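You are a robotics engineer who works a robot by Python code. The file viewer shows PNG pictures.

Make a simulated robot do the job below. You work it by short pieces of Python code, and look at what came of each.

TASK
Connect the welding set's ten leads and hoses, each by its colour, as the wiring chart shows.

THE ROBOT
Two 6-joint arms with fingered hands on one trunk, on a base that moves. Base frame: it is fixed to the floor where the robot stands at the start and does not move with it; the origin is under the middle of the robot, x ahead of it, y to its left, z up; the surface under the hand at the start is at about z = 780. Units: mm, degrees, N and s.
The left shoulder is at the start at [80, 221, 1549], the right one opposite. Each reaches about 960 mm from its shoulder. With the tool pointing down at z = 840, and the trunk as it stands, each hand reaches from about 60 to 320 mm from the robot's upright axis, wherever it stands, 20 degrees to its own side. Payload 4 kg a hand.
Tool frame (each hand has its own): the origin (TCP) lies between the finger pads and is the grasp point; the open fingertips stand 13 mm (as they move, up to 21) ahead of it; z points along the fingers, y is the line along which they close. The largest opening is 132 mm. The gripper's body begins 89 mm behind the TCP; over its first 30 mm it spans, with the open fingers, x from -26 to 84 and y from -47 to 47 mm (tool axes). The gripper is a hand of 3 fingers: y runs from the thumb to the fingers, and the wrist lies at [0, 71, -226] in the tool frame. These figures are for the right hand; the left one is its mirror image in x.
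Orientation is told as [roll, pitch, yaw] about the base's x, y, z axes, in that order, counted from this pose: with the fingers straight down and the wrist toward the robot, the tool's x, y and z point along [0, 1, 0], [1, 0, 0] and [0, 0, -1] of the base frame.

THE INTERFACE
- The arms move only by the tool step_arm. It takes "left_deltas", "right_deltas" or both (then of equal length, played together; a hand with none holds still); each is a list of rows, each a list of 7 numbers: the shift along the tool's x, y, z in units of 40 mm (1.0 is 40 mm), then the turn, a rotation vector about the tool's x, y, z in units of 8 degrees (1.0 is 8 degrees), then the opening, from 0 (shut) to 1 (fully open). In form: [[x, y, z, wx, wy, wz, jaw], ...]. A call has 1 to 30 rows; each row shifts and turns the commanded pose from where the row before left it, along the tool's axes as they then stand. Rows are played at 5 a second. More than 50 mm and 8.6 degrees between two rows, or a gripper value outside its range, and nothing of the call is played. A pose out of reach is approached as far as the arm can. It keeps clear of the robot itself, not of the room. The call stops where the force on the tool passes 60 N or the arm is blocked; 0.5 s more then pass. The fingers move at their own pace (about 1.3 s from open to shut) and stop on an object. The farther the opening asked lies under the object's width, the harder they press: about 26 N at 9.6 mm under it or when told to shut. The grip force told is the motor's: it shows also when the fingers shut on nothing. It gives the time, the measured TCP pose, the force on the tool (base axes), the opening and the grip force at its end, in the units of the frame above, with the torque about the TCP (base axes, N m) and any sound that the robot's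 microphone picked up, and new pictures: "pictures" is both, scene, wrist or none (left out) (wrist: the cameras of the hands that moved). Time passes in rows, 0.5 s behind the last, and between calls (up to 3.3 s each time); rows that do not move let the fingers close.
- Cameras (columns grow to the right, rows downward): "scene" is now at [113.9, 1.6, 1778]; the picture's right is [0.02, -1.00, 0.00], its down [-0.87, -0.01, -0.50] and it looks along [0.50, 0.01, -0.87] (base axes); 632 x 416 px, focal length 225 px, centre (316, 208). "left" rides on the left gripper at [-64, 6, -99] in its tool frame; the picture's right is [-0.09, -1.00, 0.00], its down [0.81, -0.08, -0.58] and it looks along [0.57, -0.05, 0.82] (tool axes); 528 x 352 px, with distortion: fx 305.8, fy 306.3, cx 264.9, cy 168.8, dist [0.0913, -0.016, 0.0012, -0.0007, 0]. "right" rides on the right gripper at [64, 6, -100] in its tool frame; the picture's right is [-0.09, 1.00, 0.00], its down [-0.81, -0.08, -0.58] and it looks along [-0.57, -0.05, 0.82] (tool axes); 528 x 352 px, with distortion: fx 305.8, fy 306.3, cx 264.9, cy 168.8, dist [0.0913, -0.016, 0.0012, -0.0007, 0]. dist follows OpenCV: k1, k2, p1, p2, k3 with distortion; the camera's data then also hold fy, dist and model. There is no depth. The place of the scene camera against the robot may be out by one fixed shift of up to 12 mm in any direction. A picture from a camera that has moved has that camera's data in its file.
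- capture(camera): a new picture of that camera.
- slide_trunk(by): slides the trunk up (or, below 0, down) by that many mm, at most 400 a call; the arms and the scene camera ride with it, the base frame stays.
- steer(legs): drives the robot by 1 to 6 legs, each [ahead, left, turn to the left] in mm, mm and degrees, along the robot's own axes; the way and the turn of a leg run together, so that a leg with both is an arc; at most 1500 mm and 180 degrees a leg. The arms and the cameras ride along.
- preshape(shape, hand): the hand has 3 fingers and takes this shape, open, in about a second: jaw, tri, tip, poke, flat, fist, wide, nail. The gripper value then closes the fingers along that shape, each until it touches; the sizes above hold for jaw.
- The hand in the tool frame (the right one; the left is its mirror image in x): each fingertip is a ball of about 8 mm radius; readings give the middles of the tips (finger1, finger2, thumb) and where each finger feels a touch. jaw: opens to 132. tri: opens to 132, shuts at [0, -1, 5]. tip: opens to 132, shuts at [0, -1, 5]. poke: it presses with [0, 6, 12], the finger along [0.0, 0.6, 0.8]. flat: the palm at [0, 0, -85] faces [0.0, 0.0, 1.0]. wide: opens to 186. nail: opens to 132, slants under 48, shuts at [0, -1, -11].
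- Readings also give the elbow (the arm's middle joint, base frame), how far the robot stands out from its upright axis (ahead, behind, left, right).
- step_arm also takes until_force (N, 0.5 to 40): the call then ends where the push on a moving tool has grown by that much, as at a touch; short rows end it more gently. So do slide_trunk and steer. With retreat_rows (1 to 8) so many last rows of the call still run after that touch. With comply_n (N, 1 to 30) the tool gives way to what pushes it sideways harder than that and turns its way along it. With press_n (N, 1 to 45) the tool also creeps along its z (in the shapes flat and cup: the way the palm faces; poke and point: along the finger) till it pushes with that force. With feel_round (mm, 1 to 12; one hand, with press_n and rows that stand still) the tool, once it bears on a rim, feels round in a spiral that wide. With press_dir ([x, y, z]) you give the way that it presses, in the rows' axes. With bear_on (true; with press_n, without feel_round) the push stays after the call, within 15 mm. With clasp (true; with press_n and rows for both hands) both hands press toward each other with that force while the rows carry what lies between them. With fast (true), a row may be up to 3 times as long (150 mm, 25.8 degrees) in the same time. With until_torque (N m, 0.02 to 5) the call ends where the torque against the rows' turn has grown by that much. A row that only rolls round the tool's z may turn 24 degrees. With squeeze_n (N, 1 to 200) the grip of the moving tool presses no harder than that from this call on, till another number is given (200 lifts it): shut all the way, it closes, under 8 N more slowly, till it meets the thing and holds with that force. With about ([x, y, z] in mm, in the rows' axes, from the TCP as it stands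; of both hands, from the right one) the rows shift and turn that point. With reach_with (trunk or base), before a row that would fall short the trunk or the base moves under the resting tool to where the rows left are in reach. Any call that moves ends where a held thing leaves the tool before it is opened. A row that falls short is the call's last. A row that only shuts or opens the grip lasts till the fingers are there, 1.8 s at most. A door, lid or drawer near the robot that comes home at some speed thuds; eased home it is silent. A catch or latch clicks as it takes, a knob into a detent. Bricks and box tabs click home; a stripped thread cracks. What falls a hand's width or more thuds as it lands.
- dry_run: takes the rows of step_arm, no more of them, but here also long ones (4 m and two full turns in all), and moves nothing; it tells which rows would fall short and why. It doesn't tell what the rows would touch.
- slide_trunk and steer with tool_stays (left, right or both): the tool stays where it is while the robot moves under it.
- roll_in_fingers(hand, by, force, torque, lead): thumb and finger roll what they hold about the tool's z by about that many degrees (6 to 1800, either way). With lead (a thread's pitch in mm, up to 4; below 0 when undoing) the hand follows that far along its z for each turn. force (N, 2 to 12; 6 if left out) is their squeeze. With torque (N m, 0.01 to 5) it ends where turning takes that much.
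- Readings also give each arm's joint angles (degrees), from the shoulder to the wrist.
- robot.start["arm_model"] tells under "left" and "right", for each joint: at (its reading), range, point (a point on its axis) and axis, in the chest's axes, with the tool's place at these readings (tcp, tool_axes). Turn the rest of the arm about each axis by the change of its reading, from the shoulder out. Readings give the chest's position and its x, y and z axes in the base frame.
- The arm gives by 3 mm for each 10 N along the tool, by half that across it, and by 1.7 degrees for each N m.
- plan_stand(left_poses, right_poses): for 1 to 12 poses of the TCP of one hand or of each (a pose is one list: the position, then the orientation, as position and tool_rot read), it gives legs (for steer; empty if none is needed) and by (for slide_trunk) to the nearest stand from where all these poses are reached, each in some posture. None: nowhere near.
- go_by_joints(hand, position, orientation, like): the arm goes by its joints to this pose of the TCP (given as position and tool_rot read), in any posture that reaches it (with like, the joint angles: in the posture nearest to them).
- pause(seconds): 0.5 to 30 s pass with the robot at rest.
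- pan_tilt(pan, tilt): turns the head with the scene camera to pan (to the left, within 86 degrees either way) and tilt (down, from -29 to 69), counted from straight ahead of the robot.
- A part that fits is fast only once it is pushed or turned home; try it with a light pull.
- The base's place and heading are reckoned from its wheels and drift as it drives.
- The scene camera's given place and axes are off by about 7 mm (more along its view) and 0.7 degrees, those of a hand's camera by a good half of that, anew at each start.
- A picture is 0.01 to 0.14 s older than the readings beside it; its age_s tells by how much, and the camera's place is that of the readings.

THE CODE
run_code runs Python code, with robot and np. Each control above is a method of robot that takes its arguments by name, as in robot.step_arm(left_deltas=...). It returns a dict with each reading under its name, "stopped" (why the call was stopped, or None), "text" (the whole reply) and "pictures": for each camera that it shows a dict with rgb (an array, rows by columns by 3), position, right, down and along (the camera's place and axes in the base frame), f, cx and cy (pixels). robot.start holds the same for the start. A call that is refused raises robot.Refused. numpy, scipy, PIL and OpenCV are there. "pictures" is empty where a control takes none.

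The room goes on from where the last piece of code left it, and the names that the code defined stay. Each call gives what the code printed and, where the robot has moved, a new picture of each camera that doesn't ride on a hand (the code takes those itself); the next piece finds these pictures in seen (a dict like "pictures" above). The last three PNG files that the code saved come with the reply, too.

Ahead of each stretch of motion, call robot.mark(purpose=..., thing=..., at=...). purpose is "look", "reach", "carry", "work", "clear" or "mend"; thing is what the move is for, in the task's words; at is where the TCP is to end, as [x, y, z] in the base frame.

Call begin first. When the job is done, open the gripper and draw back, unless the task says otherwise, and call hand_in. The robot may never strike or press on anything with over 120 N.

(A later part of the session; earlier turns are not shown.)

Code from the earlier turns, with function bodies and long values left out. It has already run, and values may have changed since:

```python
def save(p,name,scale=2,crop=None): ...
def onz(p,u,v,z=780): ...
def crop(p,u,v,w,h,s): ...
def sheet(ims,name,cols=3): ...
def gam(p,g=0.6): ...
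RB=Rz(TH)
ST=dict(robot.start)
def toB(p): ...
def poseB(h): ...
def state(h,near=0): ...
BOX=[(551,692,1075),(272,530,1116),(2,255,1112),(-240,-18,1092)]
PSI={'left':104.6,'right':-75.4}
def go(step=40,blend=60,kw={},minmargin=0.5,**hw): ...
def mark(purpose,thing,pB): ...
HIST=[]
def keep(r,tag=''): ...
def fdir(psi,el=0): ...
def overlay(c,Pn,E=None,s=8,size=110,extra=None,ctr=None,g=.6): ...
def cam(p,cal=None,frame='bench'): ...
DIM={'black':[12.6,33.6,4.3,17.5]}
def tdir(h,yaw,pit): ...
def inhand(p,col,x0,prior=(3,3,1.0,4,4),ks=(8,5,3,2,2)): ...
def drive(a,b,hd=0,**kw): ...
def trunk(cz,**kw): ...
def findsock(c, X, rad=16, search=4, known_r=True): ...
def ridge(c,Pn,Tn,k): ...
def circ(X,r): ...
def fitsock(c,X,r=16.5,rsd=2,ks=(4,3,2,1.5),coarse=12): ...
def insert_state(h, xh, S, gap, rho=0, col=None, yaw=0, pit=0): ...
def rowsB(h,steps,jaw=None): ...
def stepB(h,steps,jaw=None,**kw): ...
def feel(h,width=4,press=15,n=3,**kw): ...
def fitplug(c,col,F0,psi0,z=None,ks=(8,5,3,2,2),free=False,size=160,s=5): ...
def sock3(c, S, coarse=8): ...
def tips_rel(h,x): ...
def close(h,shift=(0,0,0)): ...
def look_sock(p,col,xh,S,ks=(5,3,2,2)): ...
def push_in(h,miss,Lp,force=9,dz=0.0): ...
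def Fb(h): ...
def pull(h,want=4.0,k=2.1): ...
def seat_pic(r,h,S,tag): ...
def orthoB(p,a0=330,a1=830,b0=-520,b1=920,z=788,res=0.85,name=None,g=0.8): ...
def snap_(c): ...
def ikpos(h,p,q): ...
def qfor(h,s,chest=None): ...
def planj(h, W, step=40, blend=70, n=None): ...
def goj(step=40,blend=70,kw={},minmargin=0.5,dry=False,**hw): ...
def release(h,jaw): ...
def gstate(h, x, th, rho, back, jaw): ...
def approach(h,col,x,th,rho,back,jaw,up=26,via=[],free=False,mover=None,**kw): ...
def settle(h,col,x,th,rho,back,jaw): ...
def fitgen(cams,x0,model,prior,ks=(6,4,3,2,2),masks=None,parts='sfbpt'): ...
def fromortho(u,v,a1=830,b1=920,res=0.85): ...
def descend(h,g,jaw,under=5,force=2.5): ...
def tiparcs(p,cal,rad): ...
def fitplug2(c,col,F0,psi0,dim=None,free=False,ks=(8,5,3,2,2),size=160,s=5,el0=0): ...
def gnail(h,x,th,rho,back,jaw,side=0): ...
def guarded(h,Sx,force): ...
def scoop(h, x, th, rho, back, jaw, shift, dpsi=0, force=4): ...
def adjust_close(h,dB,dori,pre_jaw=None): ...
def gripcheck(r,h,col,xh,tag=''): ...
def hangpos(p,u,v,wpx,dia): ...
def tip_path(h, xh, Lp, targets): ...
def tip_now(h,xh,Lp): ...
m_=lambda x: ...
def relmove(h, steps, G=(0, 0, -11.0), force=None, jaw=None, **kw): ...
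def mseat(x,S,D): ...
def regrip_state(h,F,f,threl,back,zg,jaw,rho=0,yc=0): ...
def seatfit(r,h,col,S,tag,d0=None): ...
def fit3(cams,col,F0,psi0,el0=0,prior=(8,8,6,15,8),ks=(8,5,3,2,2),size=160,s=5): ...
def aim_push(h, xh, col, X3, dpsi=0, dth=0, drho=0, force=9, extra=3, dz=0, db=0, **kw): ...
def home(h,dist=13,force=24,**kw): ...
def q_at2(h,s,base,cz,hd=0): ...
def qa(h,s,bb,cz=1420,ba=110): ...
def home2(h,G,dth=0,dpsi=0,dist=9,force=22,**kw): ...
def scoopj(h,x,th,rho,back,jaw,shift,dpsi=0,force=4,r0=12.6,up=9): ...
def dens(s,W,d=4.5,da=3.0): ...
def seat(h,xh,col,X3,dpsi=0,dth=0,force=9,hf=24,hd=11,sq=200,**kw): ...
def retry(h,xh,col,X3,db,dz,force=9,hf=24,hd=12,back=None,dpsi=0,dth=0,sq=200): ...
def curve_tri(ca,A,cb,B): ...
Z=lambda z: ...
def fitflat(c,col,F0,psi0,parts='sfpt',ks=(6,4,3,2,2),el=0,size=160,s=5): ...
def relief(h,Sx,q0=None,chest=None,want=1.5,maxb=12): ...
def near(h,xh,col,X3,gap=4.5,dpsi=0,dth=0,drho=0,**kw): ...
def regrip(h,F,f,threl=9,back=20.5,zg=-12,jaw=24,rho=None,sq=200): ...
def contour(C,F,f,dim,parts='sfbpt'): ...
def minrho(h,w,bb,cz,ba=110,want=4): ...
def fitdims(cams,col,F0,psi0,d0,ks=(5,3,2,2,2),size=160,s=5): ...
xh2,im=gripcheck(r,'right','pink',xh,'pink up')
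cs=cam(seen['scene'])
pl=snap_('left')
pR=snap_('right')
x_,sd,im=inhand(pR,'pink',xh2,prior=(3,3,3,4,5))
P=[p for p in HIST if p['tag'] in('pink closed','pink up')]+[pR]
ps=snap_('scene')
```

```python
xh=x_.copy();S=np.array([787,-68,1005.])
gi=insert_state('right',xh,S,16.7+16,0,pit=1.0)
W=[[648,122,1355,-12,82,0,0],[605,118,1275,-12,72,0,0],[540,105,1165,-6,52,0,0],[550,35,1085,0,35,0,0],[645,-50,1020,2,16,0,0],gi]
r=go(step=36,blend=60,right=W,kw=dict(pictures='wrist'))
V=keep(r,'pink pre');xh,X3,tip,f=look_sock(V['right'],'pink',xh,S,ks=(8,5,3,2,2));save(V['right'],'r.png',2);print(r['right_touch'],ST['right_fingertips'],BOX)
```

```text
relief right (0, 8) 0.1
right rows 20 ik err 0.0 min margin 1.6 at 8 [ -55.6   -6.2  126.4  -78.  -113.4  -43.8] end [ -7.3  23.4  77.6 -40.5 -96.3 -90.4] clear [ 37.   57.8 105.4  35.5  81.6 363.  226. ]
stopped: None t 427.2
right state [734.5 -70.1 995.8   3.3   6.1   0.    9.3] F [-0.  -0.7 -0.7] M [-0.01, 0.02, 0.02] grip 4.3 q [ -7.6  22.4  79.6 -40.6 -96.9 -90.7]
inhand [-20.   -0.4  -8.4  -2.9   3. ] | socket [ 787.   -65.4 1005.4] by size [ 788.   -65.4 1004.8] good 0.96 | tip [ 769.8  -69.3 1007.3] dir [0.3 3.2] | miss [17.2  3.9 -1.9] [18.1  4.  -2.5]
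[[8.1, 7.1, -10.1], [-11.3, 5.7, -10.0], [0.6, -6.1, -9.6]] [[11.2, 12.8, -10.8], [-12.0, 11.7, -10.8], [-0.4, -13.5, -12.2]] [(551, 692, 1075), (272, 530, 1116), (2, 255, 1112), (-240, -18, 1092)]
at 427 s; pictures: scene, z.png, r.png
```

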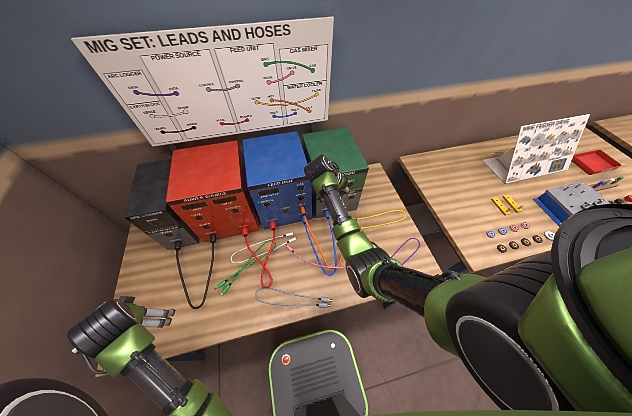

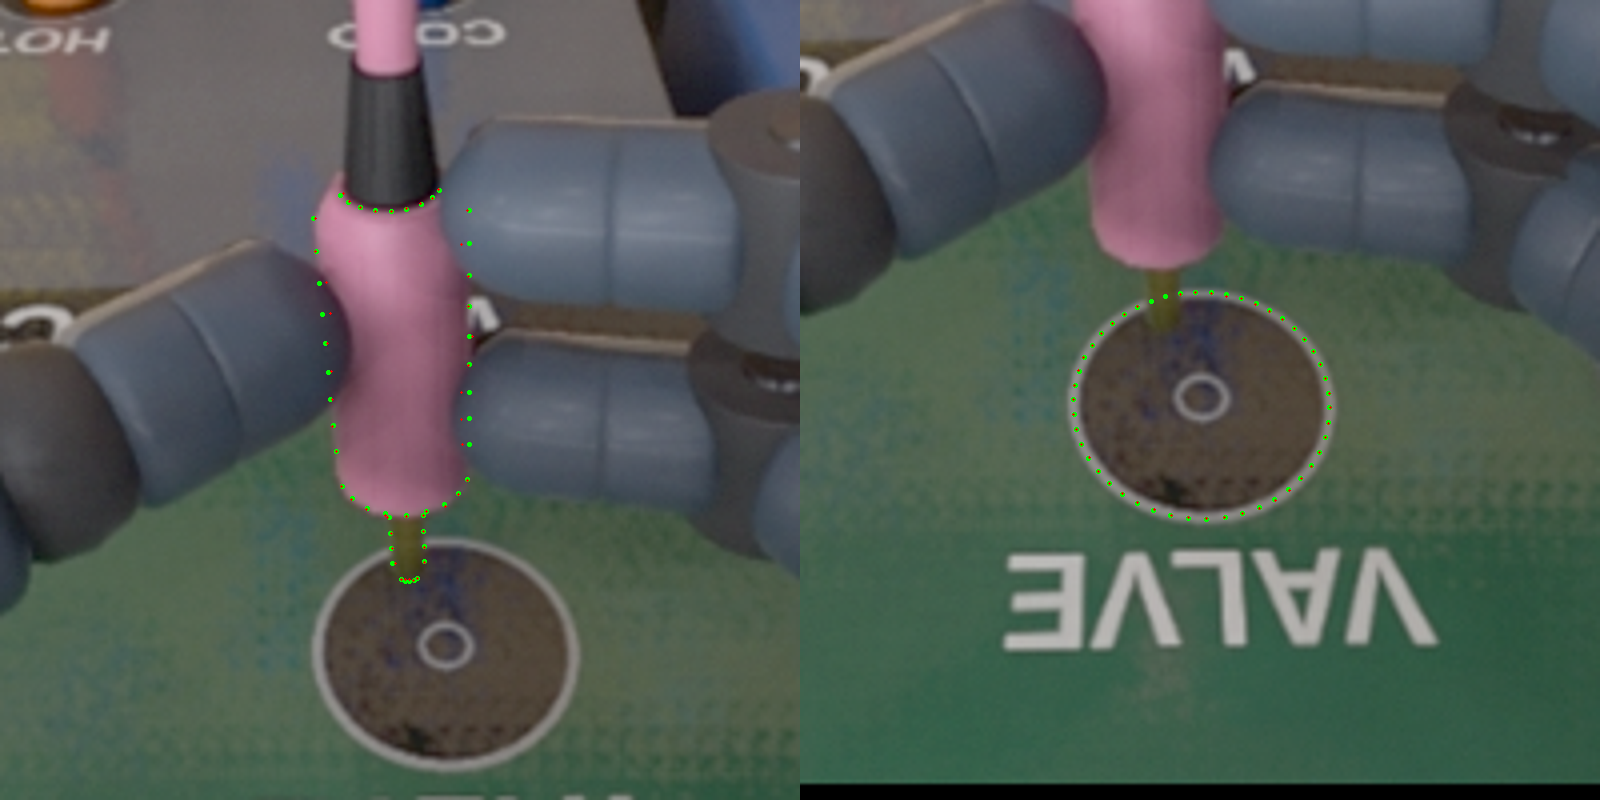

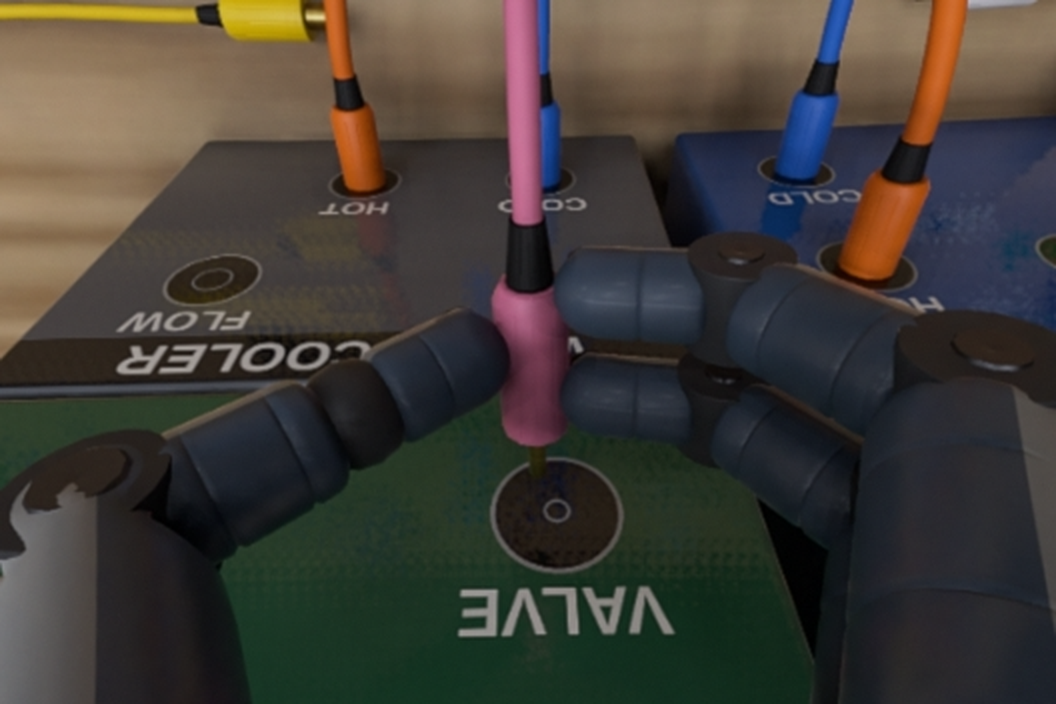

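```python
def look_sock(p,col,xh,S,ks=(5,3,2,2),zp=None):
    h=p['hand'];c=cam(p);x0=np.array(xh,float);pr=[3,3,3,4,5]
    if zp is not None: x0[2]=zp;pr[2]=0.12
    xh,sd,im=inhand(p,col,x0,prior=pr,ks=ks)
    X3,gd,X,rr,ob=sock3(c,S)
    tp,Rt=p['_t'];tp,Rt=toB(tp),RB.T@Rt;f=Rt@tdir(h,xh[3],xh[4]);F=tp+Rt@xh[:3];tip=F+f*DIM[col][3]
    print('inhand',xh,'| socket',X,'by size',X3,'good',round(gd,2),'| tip',tip,'dir',np.degrees(np.arcsin(f[1:])),'| miss',X-tip,X3-tip)
    sheet([im,overlay(c,circ(X,rr)[0],ob[0],s=4,size=200)],'z.png',2)
    return xh,X3,tip,f
xh,X3,tip,f=look_sock(V['right'],'pink',xh+[-1,0,0,0,0],X3,zp=-7.0)
mark('work','pink lead',insert_state('right',xh,X3,0,0))
xh1,X3,tip,f=near('right',xh,'pink',X3,4.0,dth=-1.5)
xh,X3,tip,f=look_sock(HIST[-1],'pink',xh,X3,zp=-7.0);print(ST['right_touch'],ST['right_fingertips'],ST['right_gripper_width'])
```

```text
inhand [-21.3  -0.5  -7.   -3.    2. ] | socket [ 788.   -65.4 1004.8] by size [ 787.9  -65.4 1004.8] good 0.96 | tip [ 771.3  -69.4 1006.3] dir [0.3 4.2] | miss [16.7  4.  -1.6] [16.7  4.  -1.6]
stopped: None t 428.1
right state [747.2 -66.8 995.    3.3   4.7  -0.1   9.3] F [ 0.5  1.  -1. ] M [0.01, 0.02, 0.02] grip 4.1 q [ -7.9  25.4  74.9 -40.6 -96.9 -90.4]
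   touch [[8.8, 6.3, -9.8], [-10.0, 6.0, -10.8], [-0.9, -6.4, -10.9]] tips [[11.2, 12.8, -10.8], [-12.0, 11.7, -10.8], [-0.4, -13.5, -12.2]] front 774.5
inhand [-20.2  -0.5  -8.1  -3.1   2.9] | socket [ 787.9  -66.3 1005.2] by size [ 788.2  -66.3 1005. ] good 0.9 | tip [ 783.1  -66.6 1005.8] dir [0.2 1.8] | miss [ 4.8  0.3 -0.6] [ 5.   0.3 -0.7]
inhand [-21.3  -0.5  -7.   -3.1   2.1] | socket [ 788.2  -66.3 1005. ] by size [ 788.2  -66.3 1005. ] good 0.9 | tip [ 784.2  -66.6 1005. ] dir [0.2 2.6] | miss [3.9 0.3 0. ] [3.9 0.3 0. ]
[[8.8, 6.3, -9.8], [-10.0, 6.0, -10.8], [-0.9, -6.4, -10.9]] [[11.2, 12.8, -10.8], [-12.0, 11.7, -10.8], [-0.4, -13.5, -12.2]] 9.3
at 428 s; pictures: scene, z.png
```

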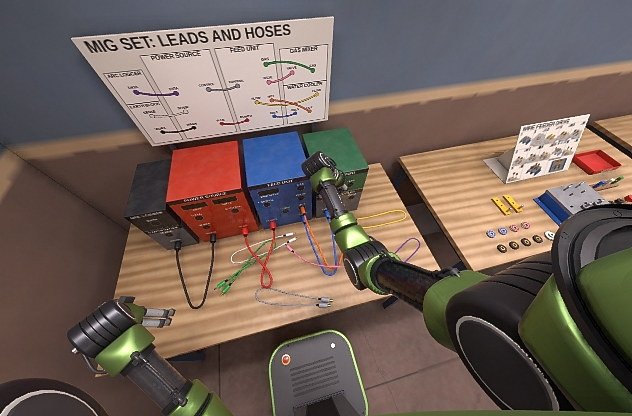

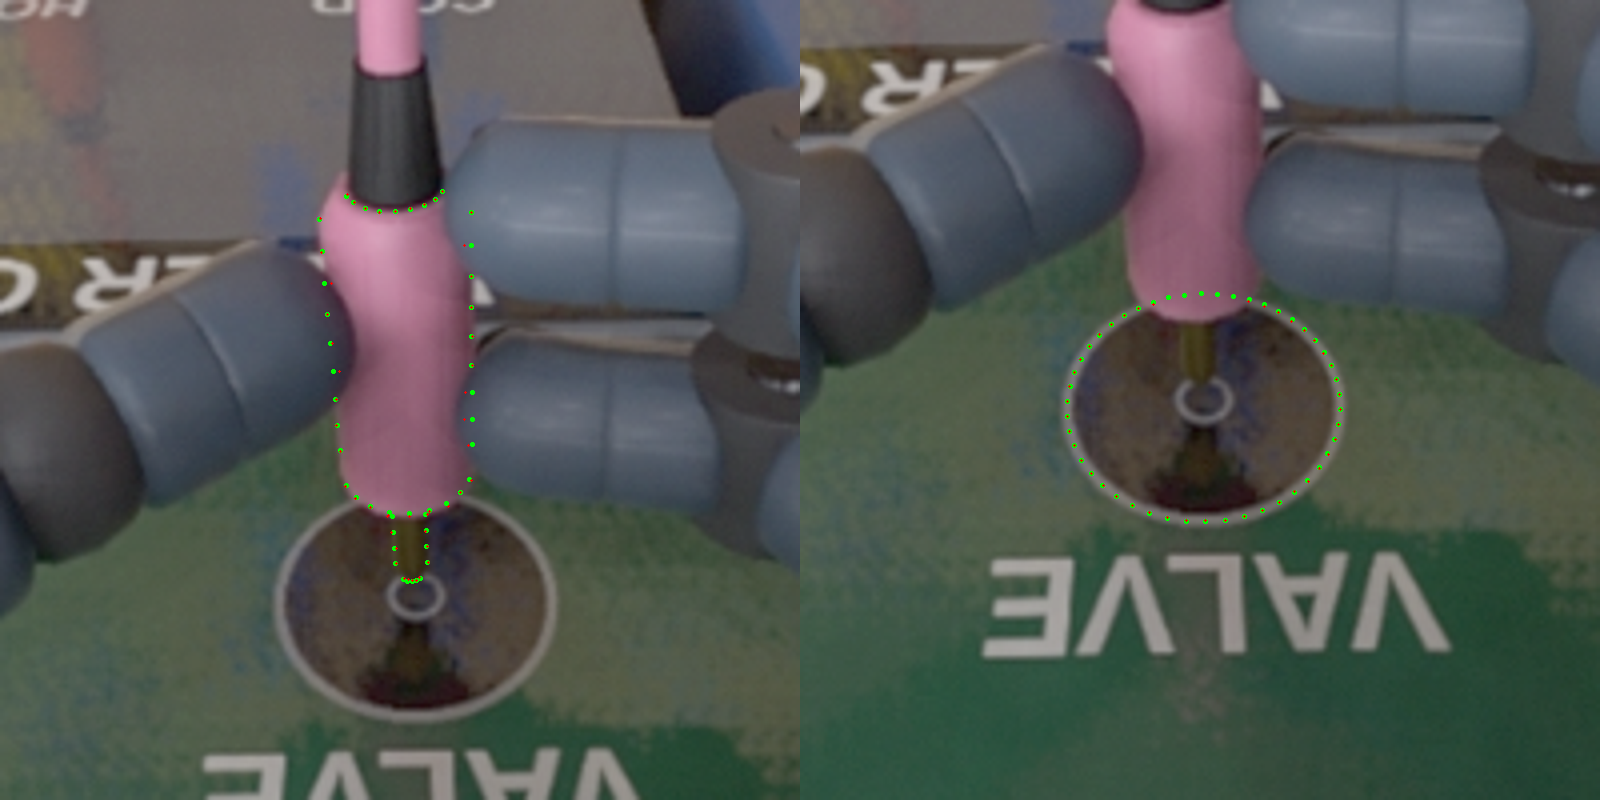

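```python
xh=(xh1*2+xh)/3
r,dep=aim_push('right',xh,'pink',X3,dth=-0.5,force=5,squeeze_n=10)
V=keep(r,'pink push');xh2,X3b,tip,f=look_sock(V['right'],'pink',xh,X3);print(ST['right_gripper_width'])
```

```text
stopped: stopped in row 11 (right hand): the force on the tool changed by as much as was asked; the commanded pose now lies on the row's line, as far along as the tool got t 430.9
   stopped in row 11 (right hand): the force on the tool changed by as much as was asked; the commanded pose now lies on the row's line, as far along as the tool got
right state [755.6 -66.5 996.6   3.4   4.3   0.    8.6] F [-2.6 -0.  -0.2] M [-0.0, -0.02, -0.03] grip 10.1 q [ -7.7  27.5  71.6 -40.4 -96.3 -90.1]
   touch [[9.2, 7.6, -8.7], [-11.0, 5.7, -9.9], [0.6, -5.2, -10.4]] tips [[11.2, 12.8, -10.8], [-12.0, 11.7, -10.8], [0.5, -12.1, -13.3]] front 785.5
   depth 4.0 False
inhand [-20.7  -0.4  -7.6  -3.5   1.6] | socket [ 788.2  -66.  1004.5] by size [ 786.7  -66.  1005.7] good 0.73 | tip [ 792.8  -66.3 1006.3] dir [-0.1  2.6] | miss [-4.6  0.3 -1.8] [-6.1  0.3 -0.6]
8.6
at 431 s; pictures: scene, z.png
```

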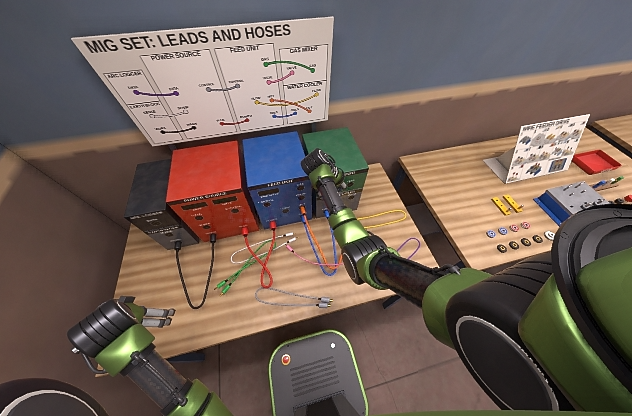

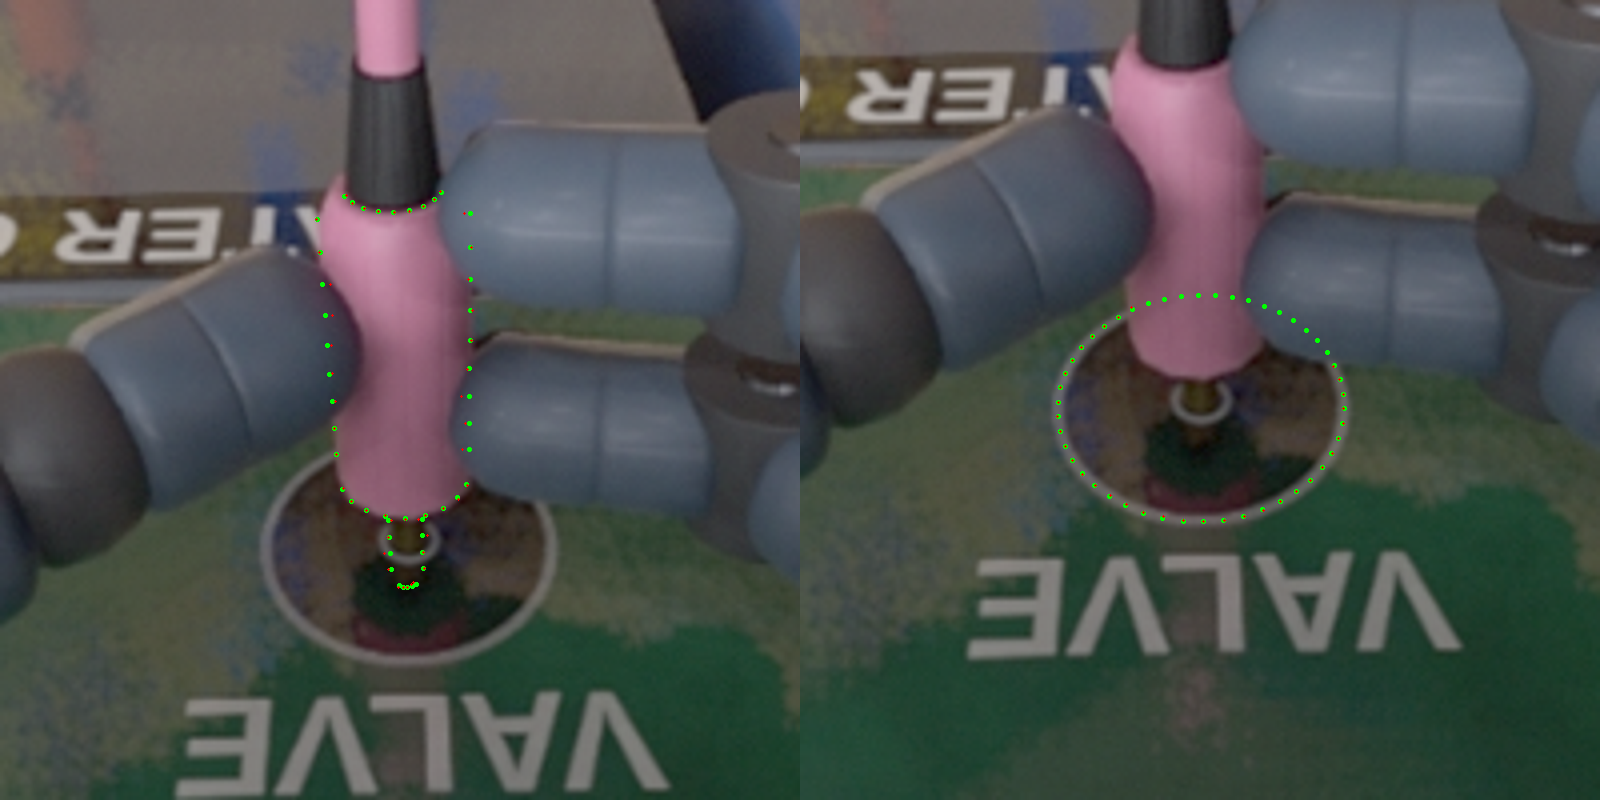

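```python
xh=xh2;G=np.array(xh[:3])+tdir('right',xh[3],xh[4])*14
st=[[-0.8,0.1,-0.5,0,-1.2,0],[0,0.1,-0.4,0,-1.2,0]]+[[1.5,0,0,0,0,0]]*9
r=relmove('right',st,G,7,squeeze_n=13)
V=keep(r,'pink push');xh2,X3b,tip,f=look_sock(V['right'],'pink',xh,X3);print(ST['right_gripper_width'])
```

```text
stopped: stopped in row 10 (right hand): the force on the tool changed by as much as was asked; the commanded pose now lies on the row's line, as far along as the tool got t 433.4
   stopped in row 10 (right hand): the force on the tool changed by as much as was asked; the commanded pose now lies on the row's line, as far along as the tool got
right state [762.9 -66.9 997.1   3.3   1.8   0.3   7.7] F [-4.2  0.5  1.9] M [0.03, -0.11, 0.01] grip 12.8 q [ -7.5  30.2  67.5 -40.2 -96.9 -90.8]
   touch [[10.1, 7.6, -7.9], [-10.5, 5.8, -10.4], [-0.2, -5.3, -10.4]] tips [[11.2, 12.8, -10.8], [-12.0, 11.7, -10.8], [1.4, -11.3, -13.6]] front 797.5
inhand [-20.1  -0.4  -8.   -3.6   1.6] | socket [ 788.2  -65.7 1004.8] by size [ 787.8  -65.7 1005.1] good 0.67 | tip [ 798.3  -65.9 1005.6] dir [-0.4  0.2] | miss [-10.1   0.2  -0.7] [-10.5   0.2  -0.4]
7.7
at 433 s; pictures: scene, z.png
```

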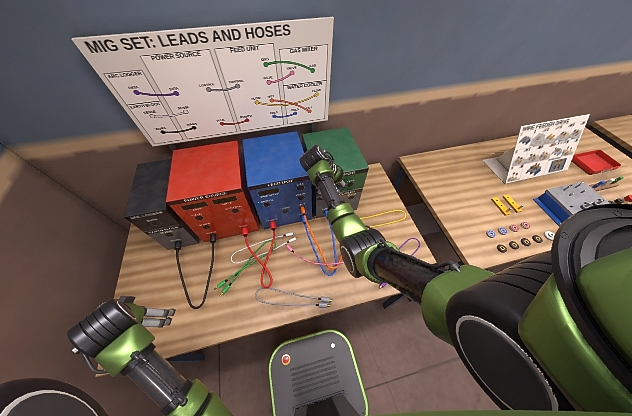

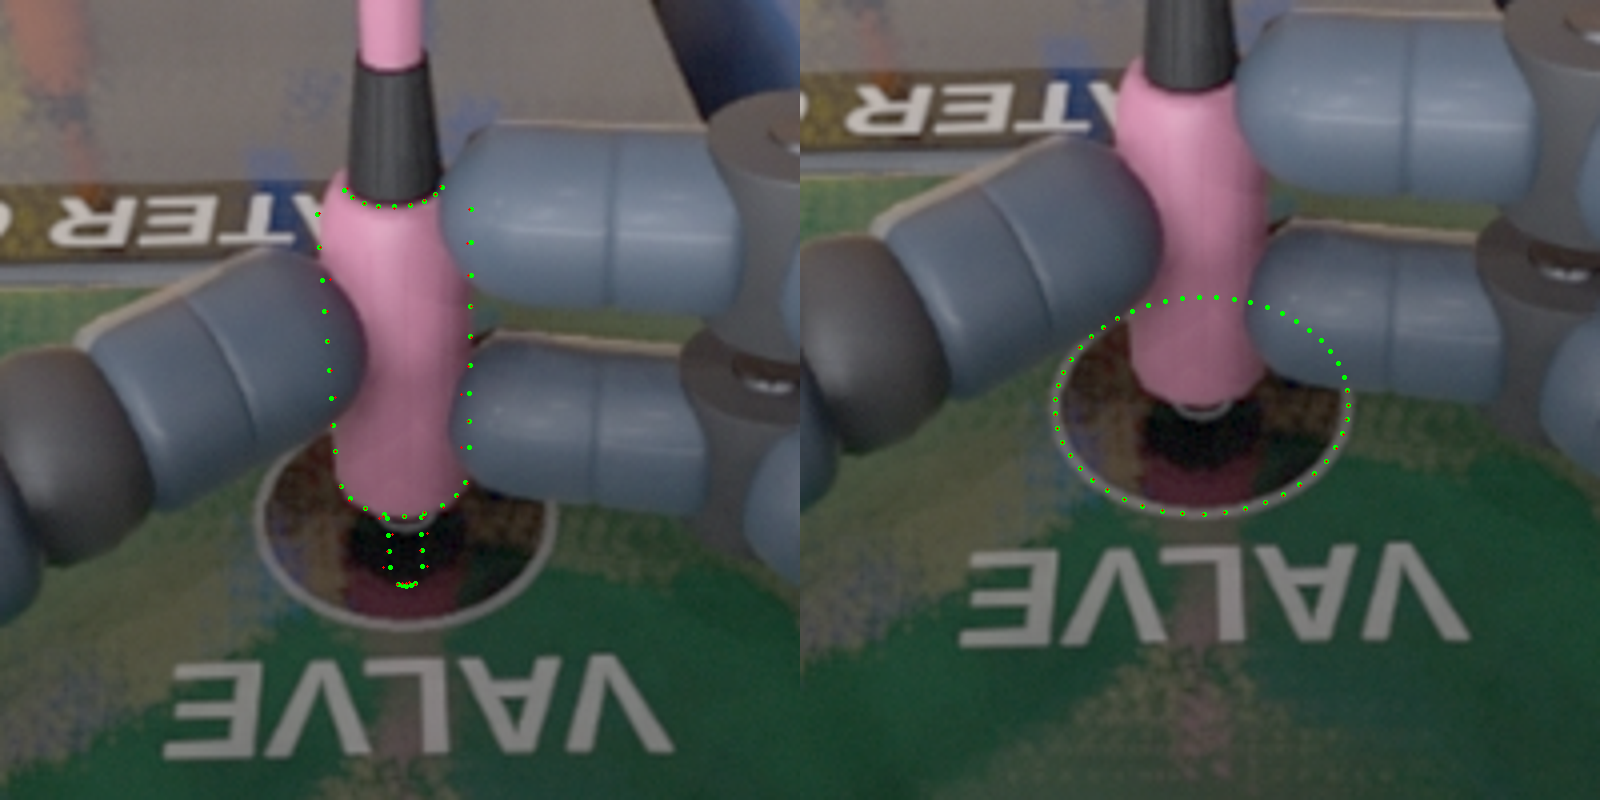

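```python
F=np.array([787.9-6.3,-65.7,1005.0])
r=regrip('right',F,fdir(0,1.5),threl=5.5,back=21,zg=-12,jaw=21)
xh,im=gripcheck(r,'right','pink',[-21,0,-10,0,5.5],'pink regrip');sheet([im],'z.png',1)
```

```text
stopped: None t 435.7
right state [759.3 -64.8 991.6  -0.2   6.8   0.3   9.7] F [-0.2 -0.4 -0.2] M [0.02, 0.01, 0.04] grip 18.3 q [ -7.9  27.   71.8 -40.5 -96.4 -85.4]
   want [762.1 -65.6 992.5   0.    7.    0.3  21. ]
   inhand [-24.9   0.  -10.4  -2.5   6.3] axis beyond tips [-2.6, -0.8, 1.8] tips [[11.8, 10.9, -11.8], [-11.2, 12.8, -11.1], [0.9, -12.1, -15.0]] touch [[9.2, 7.3, -13.4], [-10.9, 6.9, -10.3], [0.3, -6.1, -14.7]]
at 436 s; pictures: scene, z.png
```

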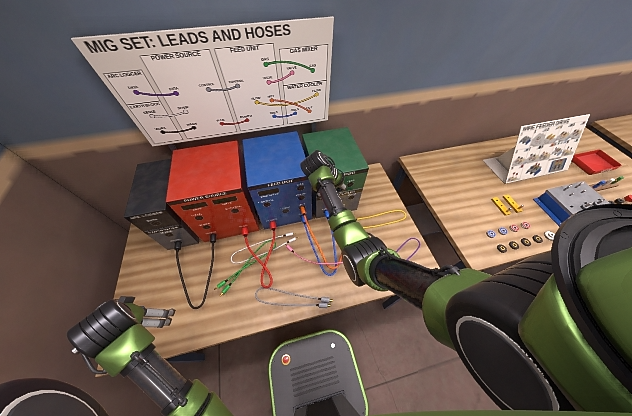

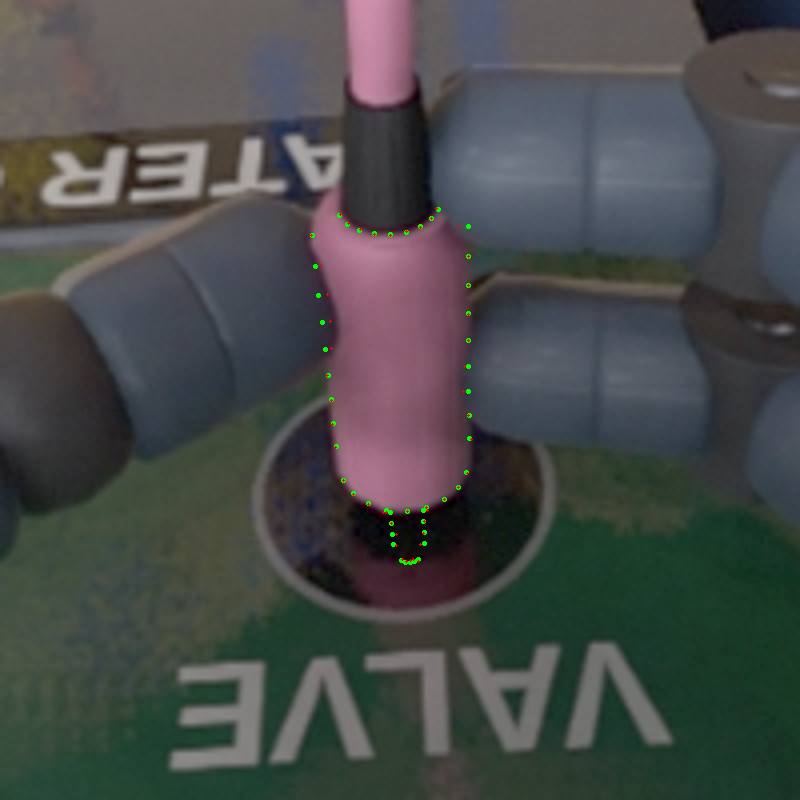

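```python
r,ok=home2('right',(-28,0,-10),-0.5,0.5,12,20)
if ok: r=pull('right',3.2,2.1)
V=keep(r,'pink home');save(V['right'],'r.png',2)
orthoB(r['pictures']['scene'] if 'scene' in r['pictures'] else snap_('scene'),name='o.png')
```

```text
stopped: None t 437.9
   heard: snap
right state [765.3 -65.3 991.7   0.4   6.3   0.2   9.5] F [-14.1   0.5   0. ] M [0.02, -0.25, 0.02] grip 26.6 q [ -7.8  28.7  68.7 -40.5 -95.5 -85.5]
   touch [[8.7, 7.0, -13.1], [-10.7, 6.9, -11.0], [0.0, -6.3, -14.1]] tips [[11.8, 10.9, -11.8], [-11.4, 12.5, -10.5], [0.9, -12.1, -15.0]] front 790.5
   snapped True
stopped: None t 439.8
right state [765.5 -65.  991.7   0.4   6.4   0.2   8.7] F [ 2.6  1.  -0.9] M [-0.02, 0.03, 0.06] grip 26.2 q [ -7.9  27.9  70.4 -40.5 -96.  -85.8]
   touch [[8.9, 6.6, -12.0], [-10.5, 7.2, -11.0], [-0.1, -6.8, -13.3]]
   pull 2.6 N; moved 0.2
at 440 s; pictures: scene, r.png, o.png
```

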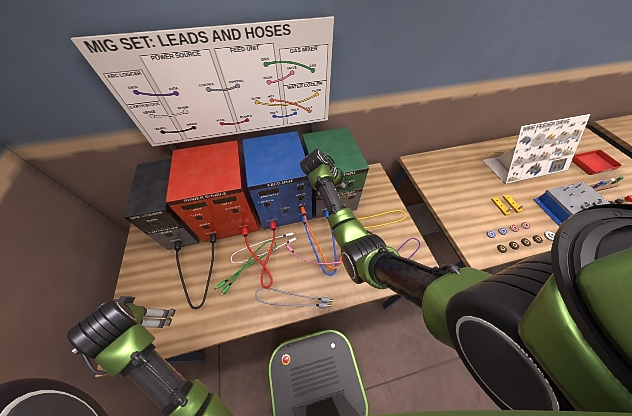

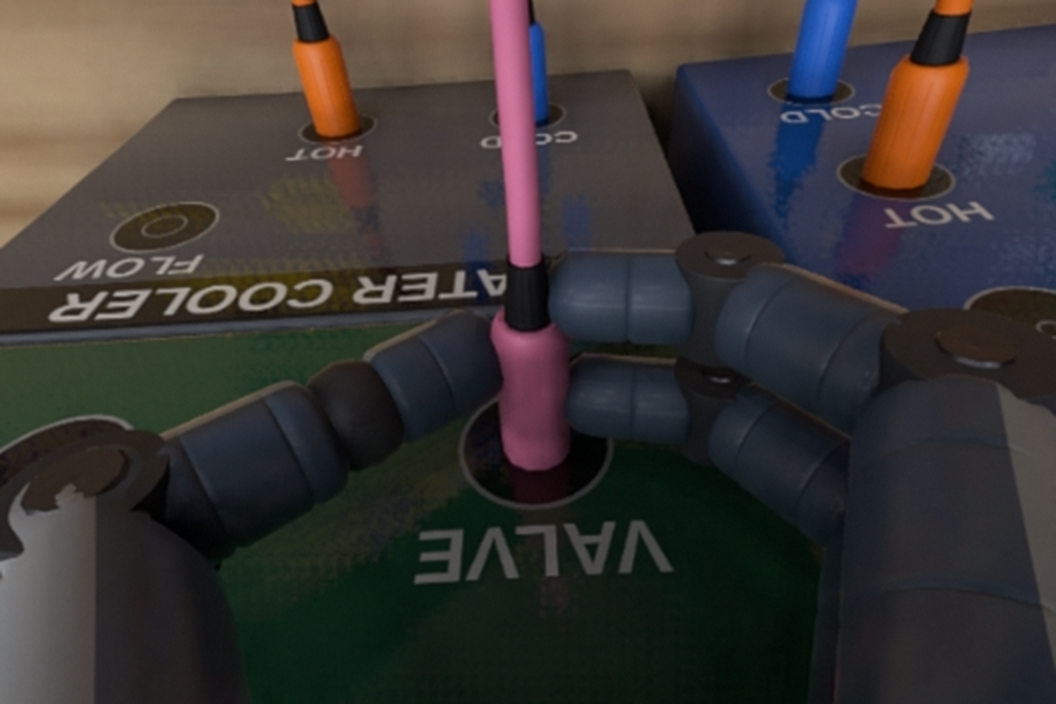

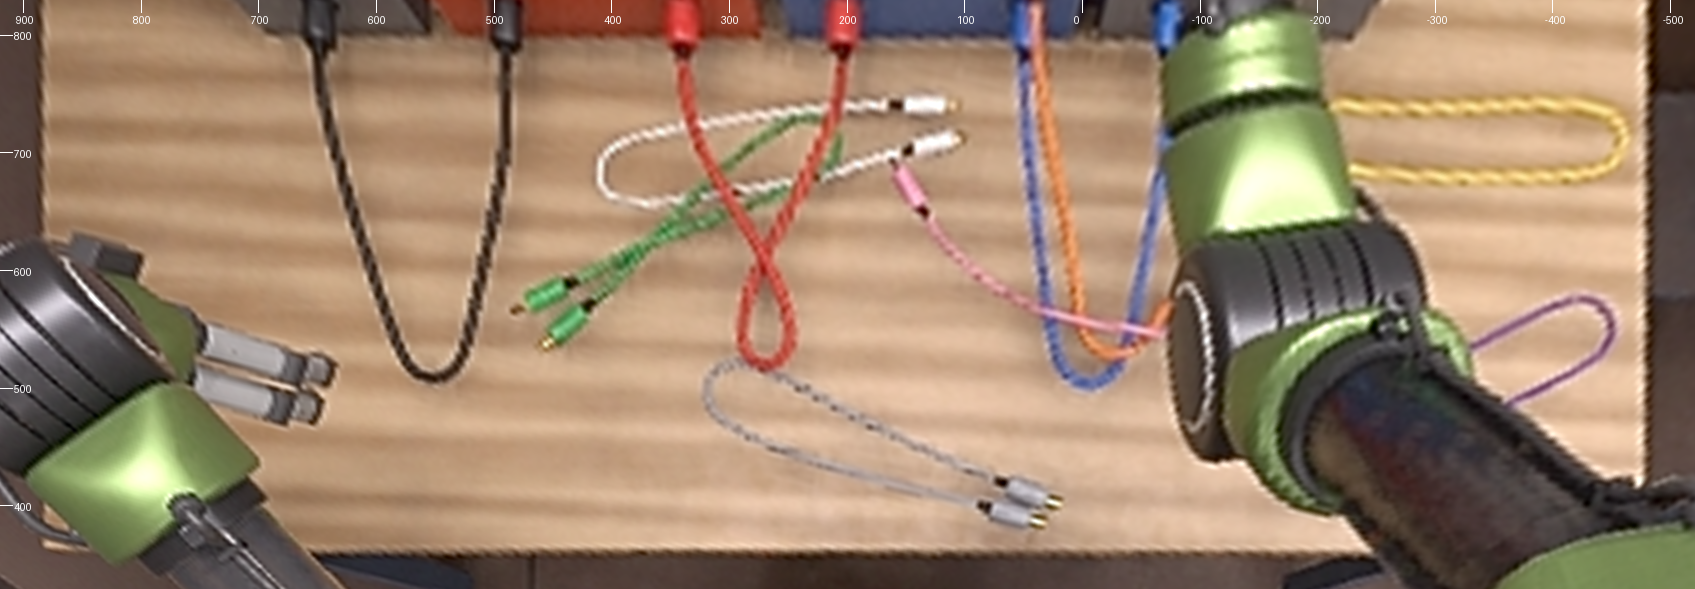

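```python
s=state('right',PSI['right'])
xp=np.array([679,150,786.6,30.])
mark('clear','pink lead',s+[-14,0,36,0,0,0,0])
r=release('right',21)
mark('reach','pink lead',gnail('right',xp,7,0,21,23))
g1=gnail('right',xp,7,0,21,34);g1[2]+=34;g1[:3]-=5*fdir(30)
r=go(step=36,blend=45,right=[[s[0]-14,s[1],s[2]+36,s[3],8,0,24],[705,45,1025,14,8,0,32],[660,138,925,28,7,0,34],g1],kw=dict(pictures='wrist'))
V=keep(r,'pre pink2');cR=cam(V['right']);save(V['right'],'r.png',2)
x,im=fitplug2(cR,'pink',xp[:2],xp[3],ks=(20,14,10,6,4,3,2));print(x);sheet([im],'z.png',1)
```

```text
stopped: None t 440.9
right state [763.7 -64.7 991.8   0.4   6.4   0.2  21.2] F [ 0.1  0.  -0.5] M [-0.06, -0.01, 0.0] grip 0.0 q [ -7.8  27.8  70.5 -40.5 -96.  -85.8]
   touch None
right rows 13 ik err 0.0 min margin 14.2 at 3 [ -16.2   21.7   85.   -41.5 -100.8  -91. ] end [-31.9  21.7  48.8 -43.  -71.  -71.2] clear [ 16.3  40.7  80.3   9.2  70.9 340.7 205.3]
stopped: None t 444.6
right state [657.5 136.2 813.2  29.8   6.7  -0.2  32.5] F [ 0.4 -0.9 -0.2] M [0.03, -0.02, -0.01] grip 0.1 q [-32.1  20.6  51.1 -42.9 -72.3 -71.7]
[675.8 149.5 786.6  30.6  -2. ]
at 445 s; pictures: scene, r.png, z.png
```

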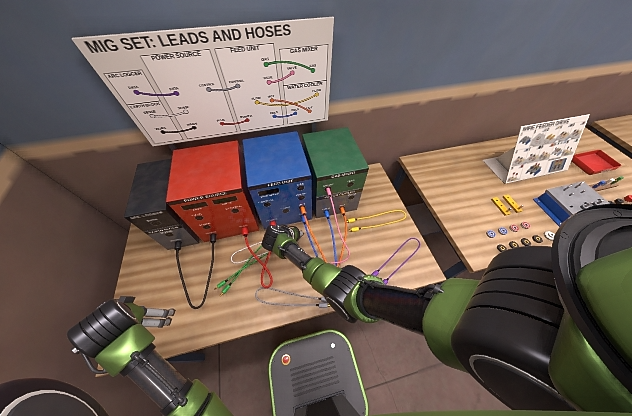

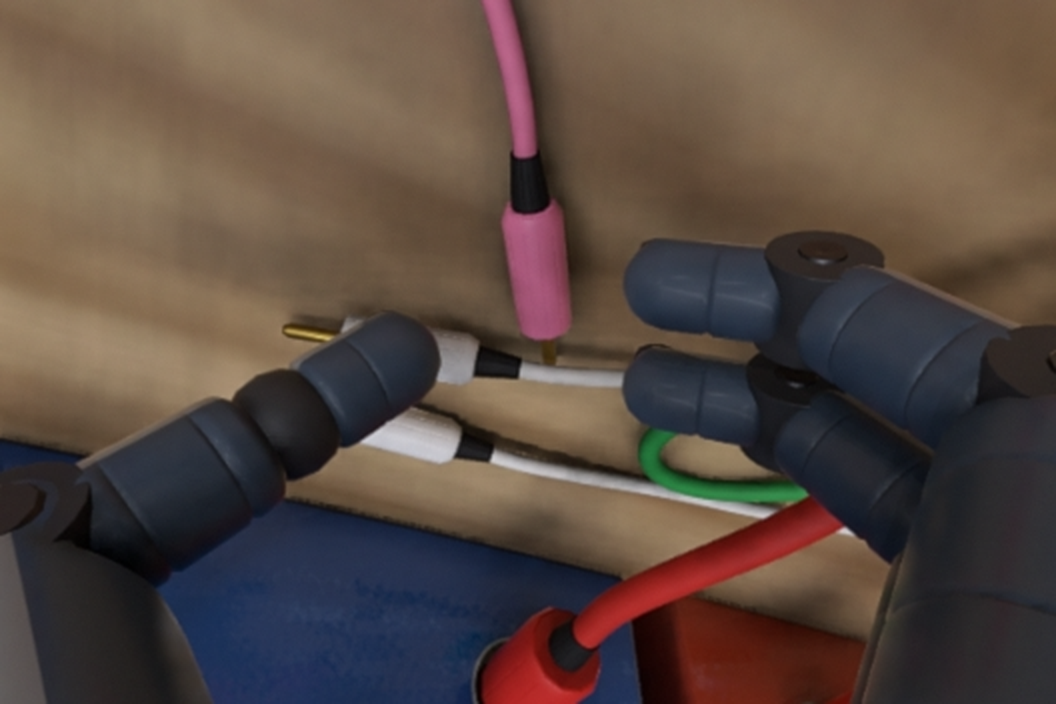

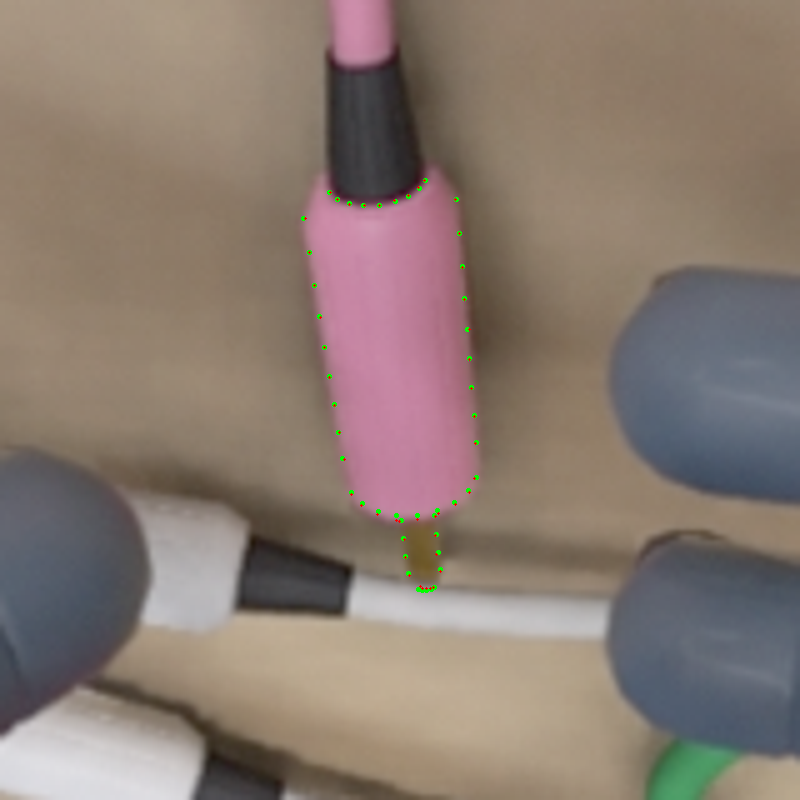

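```python
def pick(h,col,x,th,back,jaw,sq=8,press=1.6,rho=0):
    xg=np.array(x[:4],float);el=x[4] if len(x)>4 else 0
    xg[2]=x[2]-back*np.sin(np.radians(el))
    r=descend(h,gnail(h,xg,th,rho,back,jaw),jaw,force=3)
    c=cam(keep(r,'at '+col)[h]);x2,im2=fitplug2(c,col,x[:2],x[3],ks=(8,5,3,2,2),el0=el);print(x2);tips_rel(h,x2)
    p,Rt=poseB(h);T=np.array([p+Rt@np.array(t) for t in ST[h+'_fingertips']]);print('tip heights',T[:,2])
    if T[:,2].min()>790.6 or T[2,2]>795.5 or abs(x2[3]-x[3])>8:
        sheet([im2],'z.png',1);save(HIST[-1],h[0]+'.png',2);return None
    gc=(T[0]+T[1])/4+T[2]/2;d=(x2[:3]-back*fdir(x2[3])-gc)*[1,1,0];d=d*min(1,4/np.linalg.norm(d))
    r=relmove(h,[[d[0],d[1],-press,0,0,0,jaw-3]]+[[0,0,0,0,0,0,0]]*3,G=(0,0,-11),squeeze_n=sq);PSI[h]=state(h,PSI[h])[3]
    sg=1 if h=='left' else -1
    xh,im=gripcheck(r,h,col,[sg*back,0,-8,0,th-el],col+' closed');sheet([im2,im],'z2.png',2);return xh
xh=pick('right','pink',x,7,21.3,23)
if xh is not None and all(t is not None for t in ST['right_touch']):
    S=np.array([788,48,980.]);gi=insert_state('right',xh,S,16.7+12,0,pit=-2.5);s=state('right',PSI['right'])
    mark('carry','pink lead',insert_state('right',xh,S,0,0))
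    r=go(step=30,blend=45,right=[[s[0]-2,s[1]-2,s[2]+50,s[3],14,0,0],[660,110,910,22,20,0,0],[700,60,968,8,13,0,0],gi],kw=dict(pictures='wrist'))
    V=keep(r,'pink2 pre');xh,X3,tip,f=look_sock(V['right'],'pink',xh+[0,0,0,0,-2],S,ks=(8,5,3,2,2));print(r['right_touch'],ST['right_fingertips'])
```

```text
right rows 13 ik err 0.0 min margin 15.1 at 12 [-31.8  28.3  30.1 -46.7 -62.  -62.5] end [-31.8  28.3  30.1 -46.7 -62.  -62.5] clear [109.2 124.2 175.4 111.6 136.  364.6 262.5]
stopped: stopped in row 13 (right hand): the force on the tool changed by as much as was asked; the commanded pose now lies on the row's line, as far along as the tool got t 447.7
   stopped in row 13 (right hand): the force on the tool changed by as much as was asked; the commanded pose now lies on the row's line, as far along as the tool got
right state [658.5 139.3 778.4  30.8   6.9   0.1  23.2] F [-0.3  0.4  0.5] M [-0.01, -0.05, 0.01] grip 0.0 q [-32.1  25.7  36.2 -45.4 -64.5 -65.1]
   touch [None, None, [5.5, -18.8, -1.0]]
[676.1 149.8 786.6  30.7  -0.8]
   along -34.4 side 20.0 up 0.5
   along -10.8 side 20.7 up 3.8
   along -22.2 side -20.7 up 3.9
tip heights [787.1 790.4 790.6]
stopped: stopped in row 4 (right hand): the held thing left the tool; the commanded pose is now the measured one t 448.9
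   stopped in row 4 (right hand): the held thing left the tool; the commanded pose is now the measured one
right state [658.6 139.4 777.5  30.8   6.9   0.1  14.9] F [-0.4  0.6  1. ] M [0.01, -0.02, 0.02] grip 7.9 q [-32.1  26.6  34.3 -45.8 -63.7 -64.3]
   touch [[11.4, 7.5, -9.4], [-10.2, 8.2, -10.1], [0.3, -6.0, -13.2]] tips [[12.4, 13.7, -11.3], [-11.6, 13.8, -11.5], [-0.9, -12.8, -14.6]] front 702.5
   inhand [-21.3   1.7  -7.8   1.4  10.4] axis beyond tips [-2.5, 1.9, 2.9] tips [[12.4, 13.7, -11.3], [-11.6, 13.8, -11.5], [-0.9, -12.8, -14.6]] touch [[11.4, 7.5, -9.4], [-10.2, 8.2, -10.1], [0.3, -6.0, -13.2]]
right rows 12 ik err 0.0 min margin 14.8 at 11 [ -19.7   28.4   65.   -40.4 -100.2  -71.4] end [ -19.7   28.4   65.   -40.4 -100.2  -71.4] clear [ 32.1  35.5 103.3  30.7  58.6 345.8 212.9]
stopped: None t 451.9
right state [740.5  47.1 967.3  -1.3   7.9  -0.2  11.3] F [ 0.1 -0.2 -0.7] M [0.01, 0.0, 0.0] grip 5.8 q [ -20.    27.9   66.3  -40.6 -100.7  -71.7]
inhand [-22.2   1.   -3.8  -0.2  13.1] | socket [788.   48.2 979.9] by size [788.9  48.2 979.4] good 0.96 | tip [777.8  45.9 973.1] dir [-1.5 -5.2] | miss [10.2  2.3  6.8] [11.1  2.2  6.3]
[[9.1, 8.3, -11.9], [-11.0, 6.6, -9.8], [0.0, -6.4, -12.5]] [[11.5, 13.1, -10.8], [-12.0, 13.1, -12.4], [-0.6, -13.4, -13.0]]
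at 452 s; pictures: scene, z2.png, z.png
```

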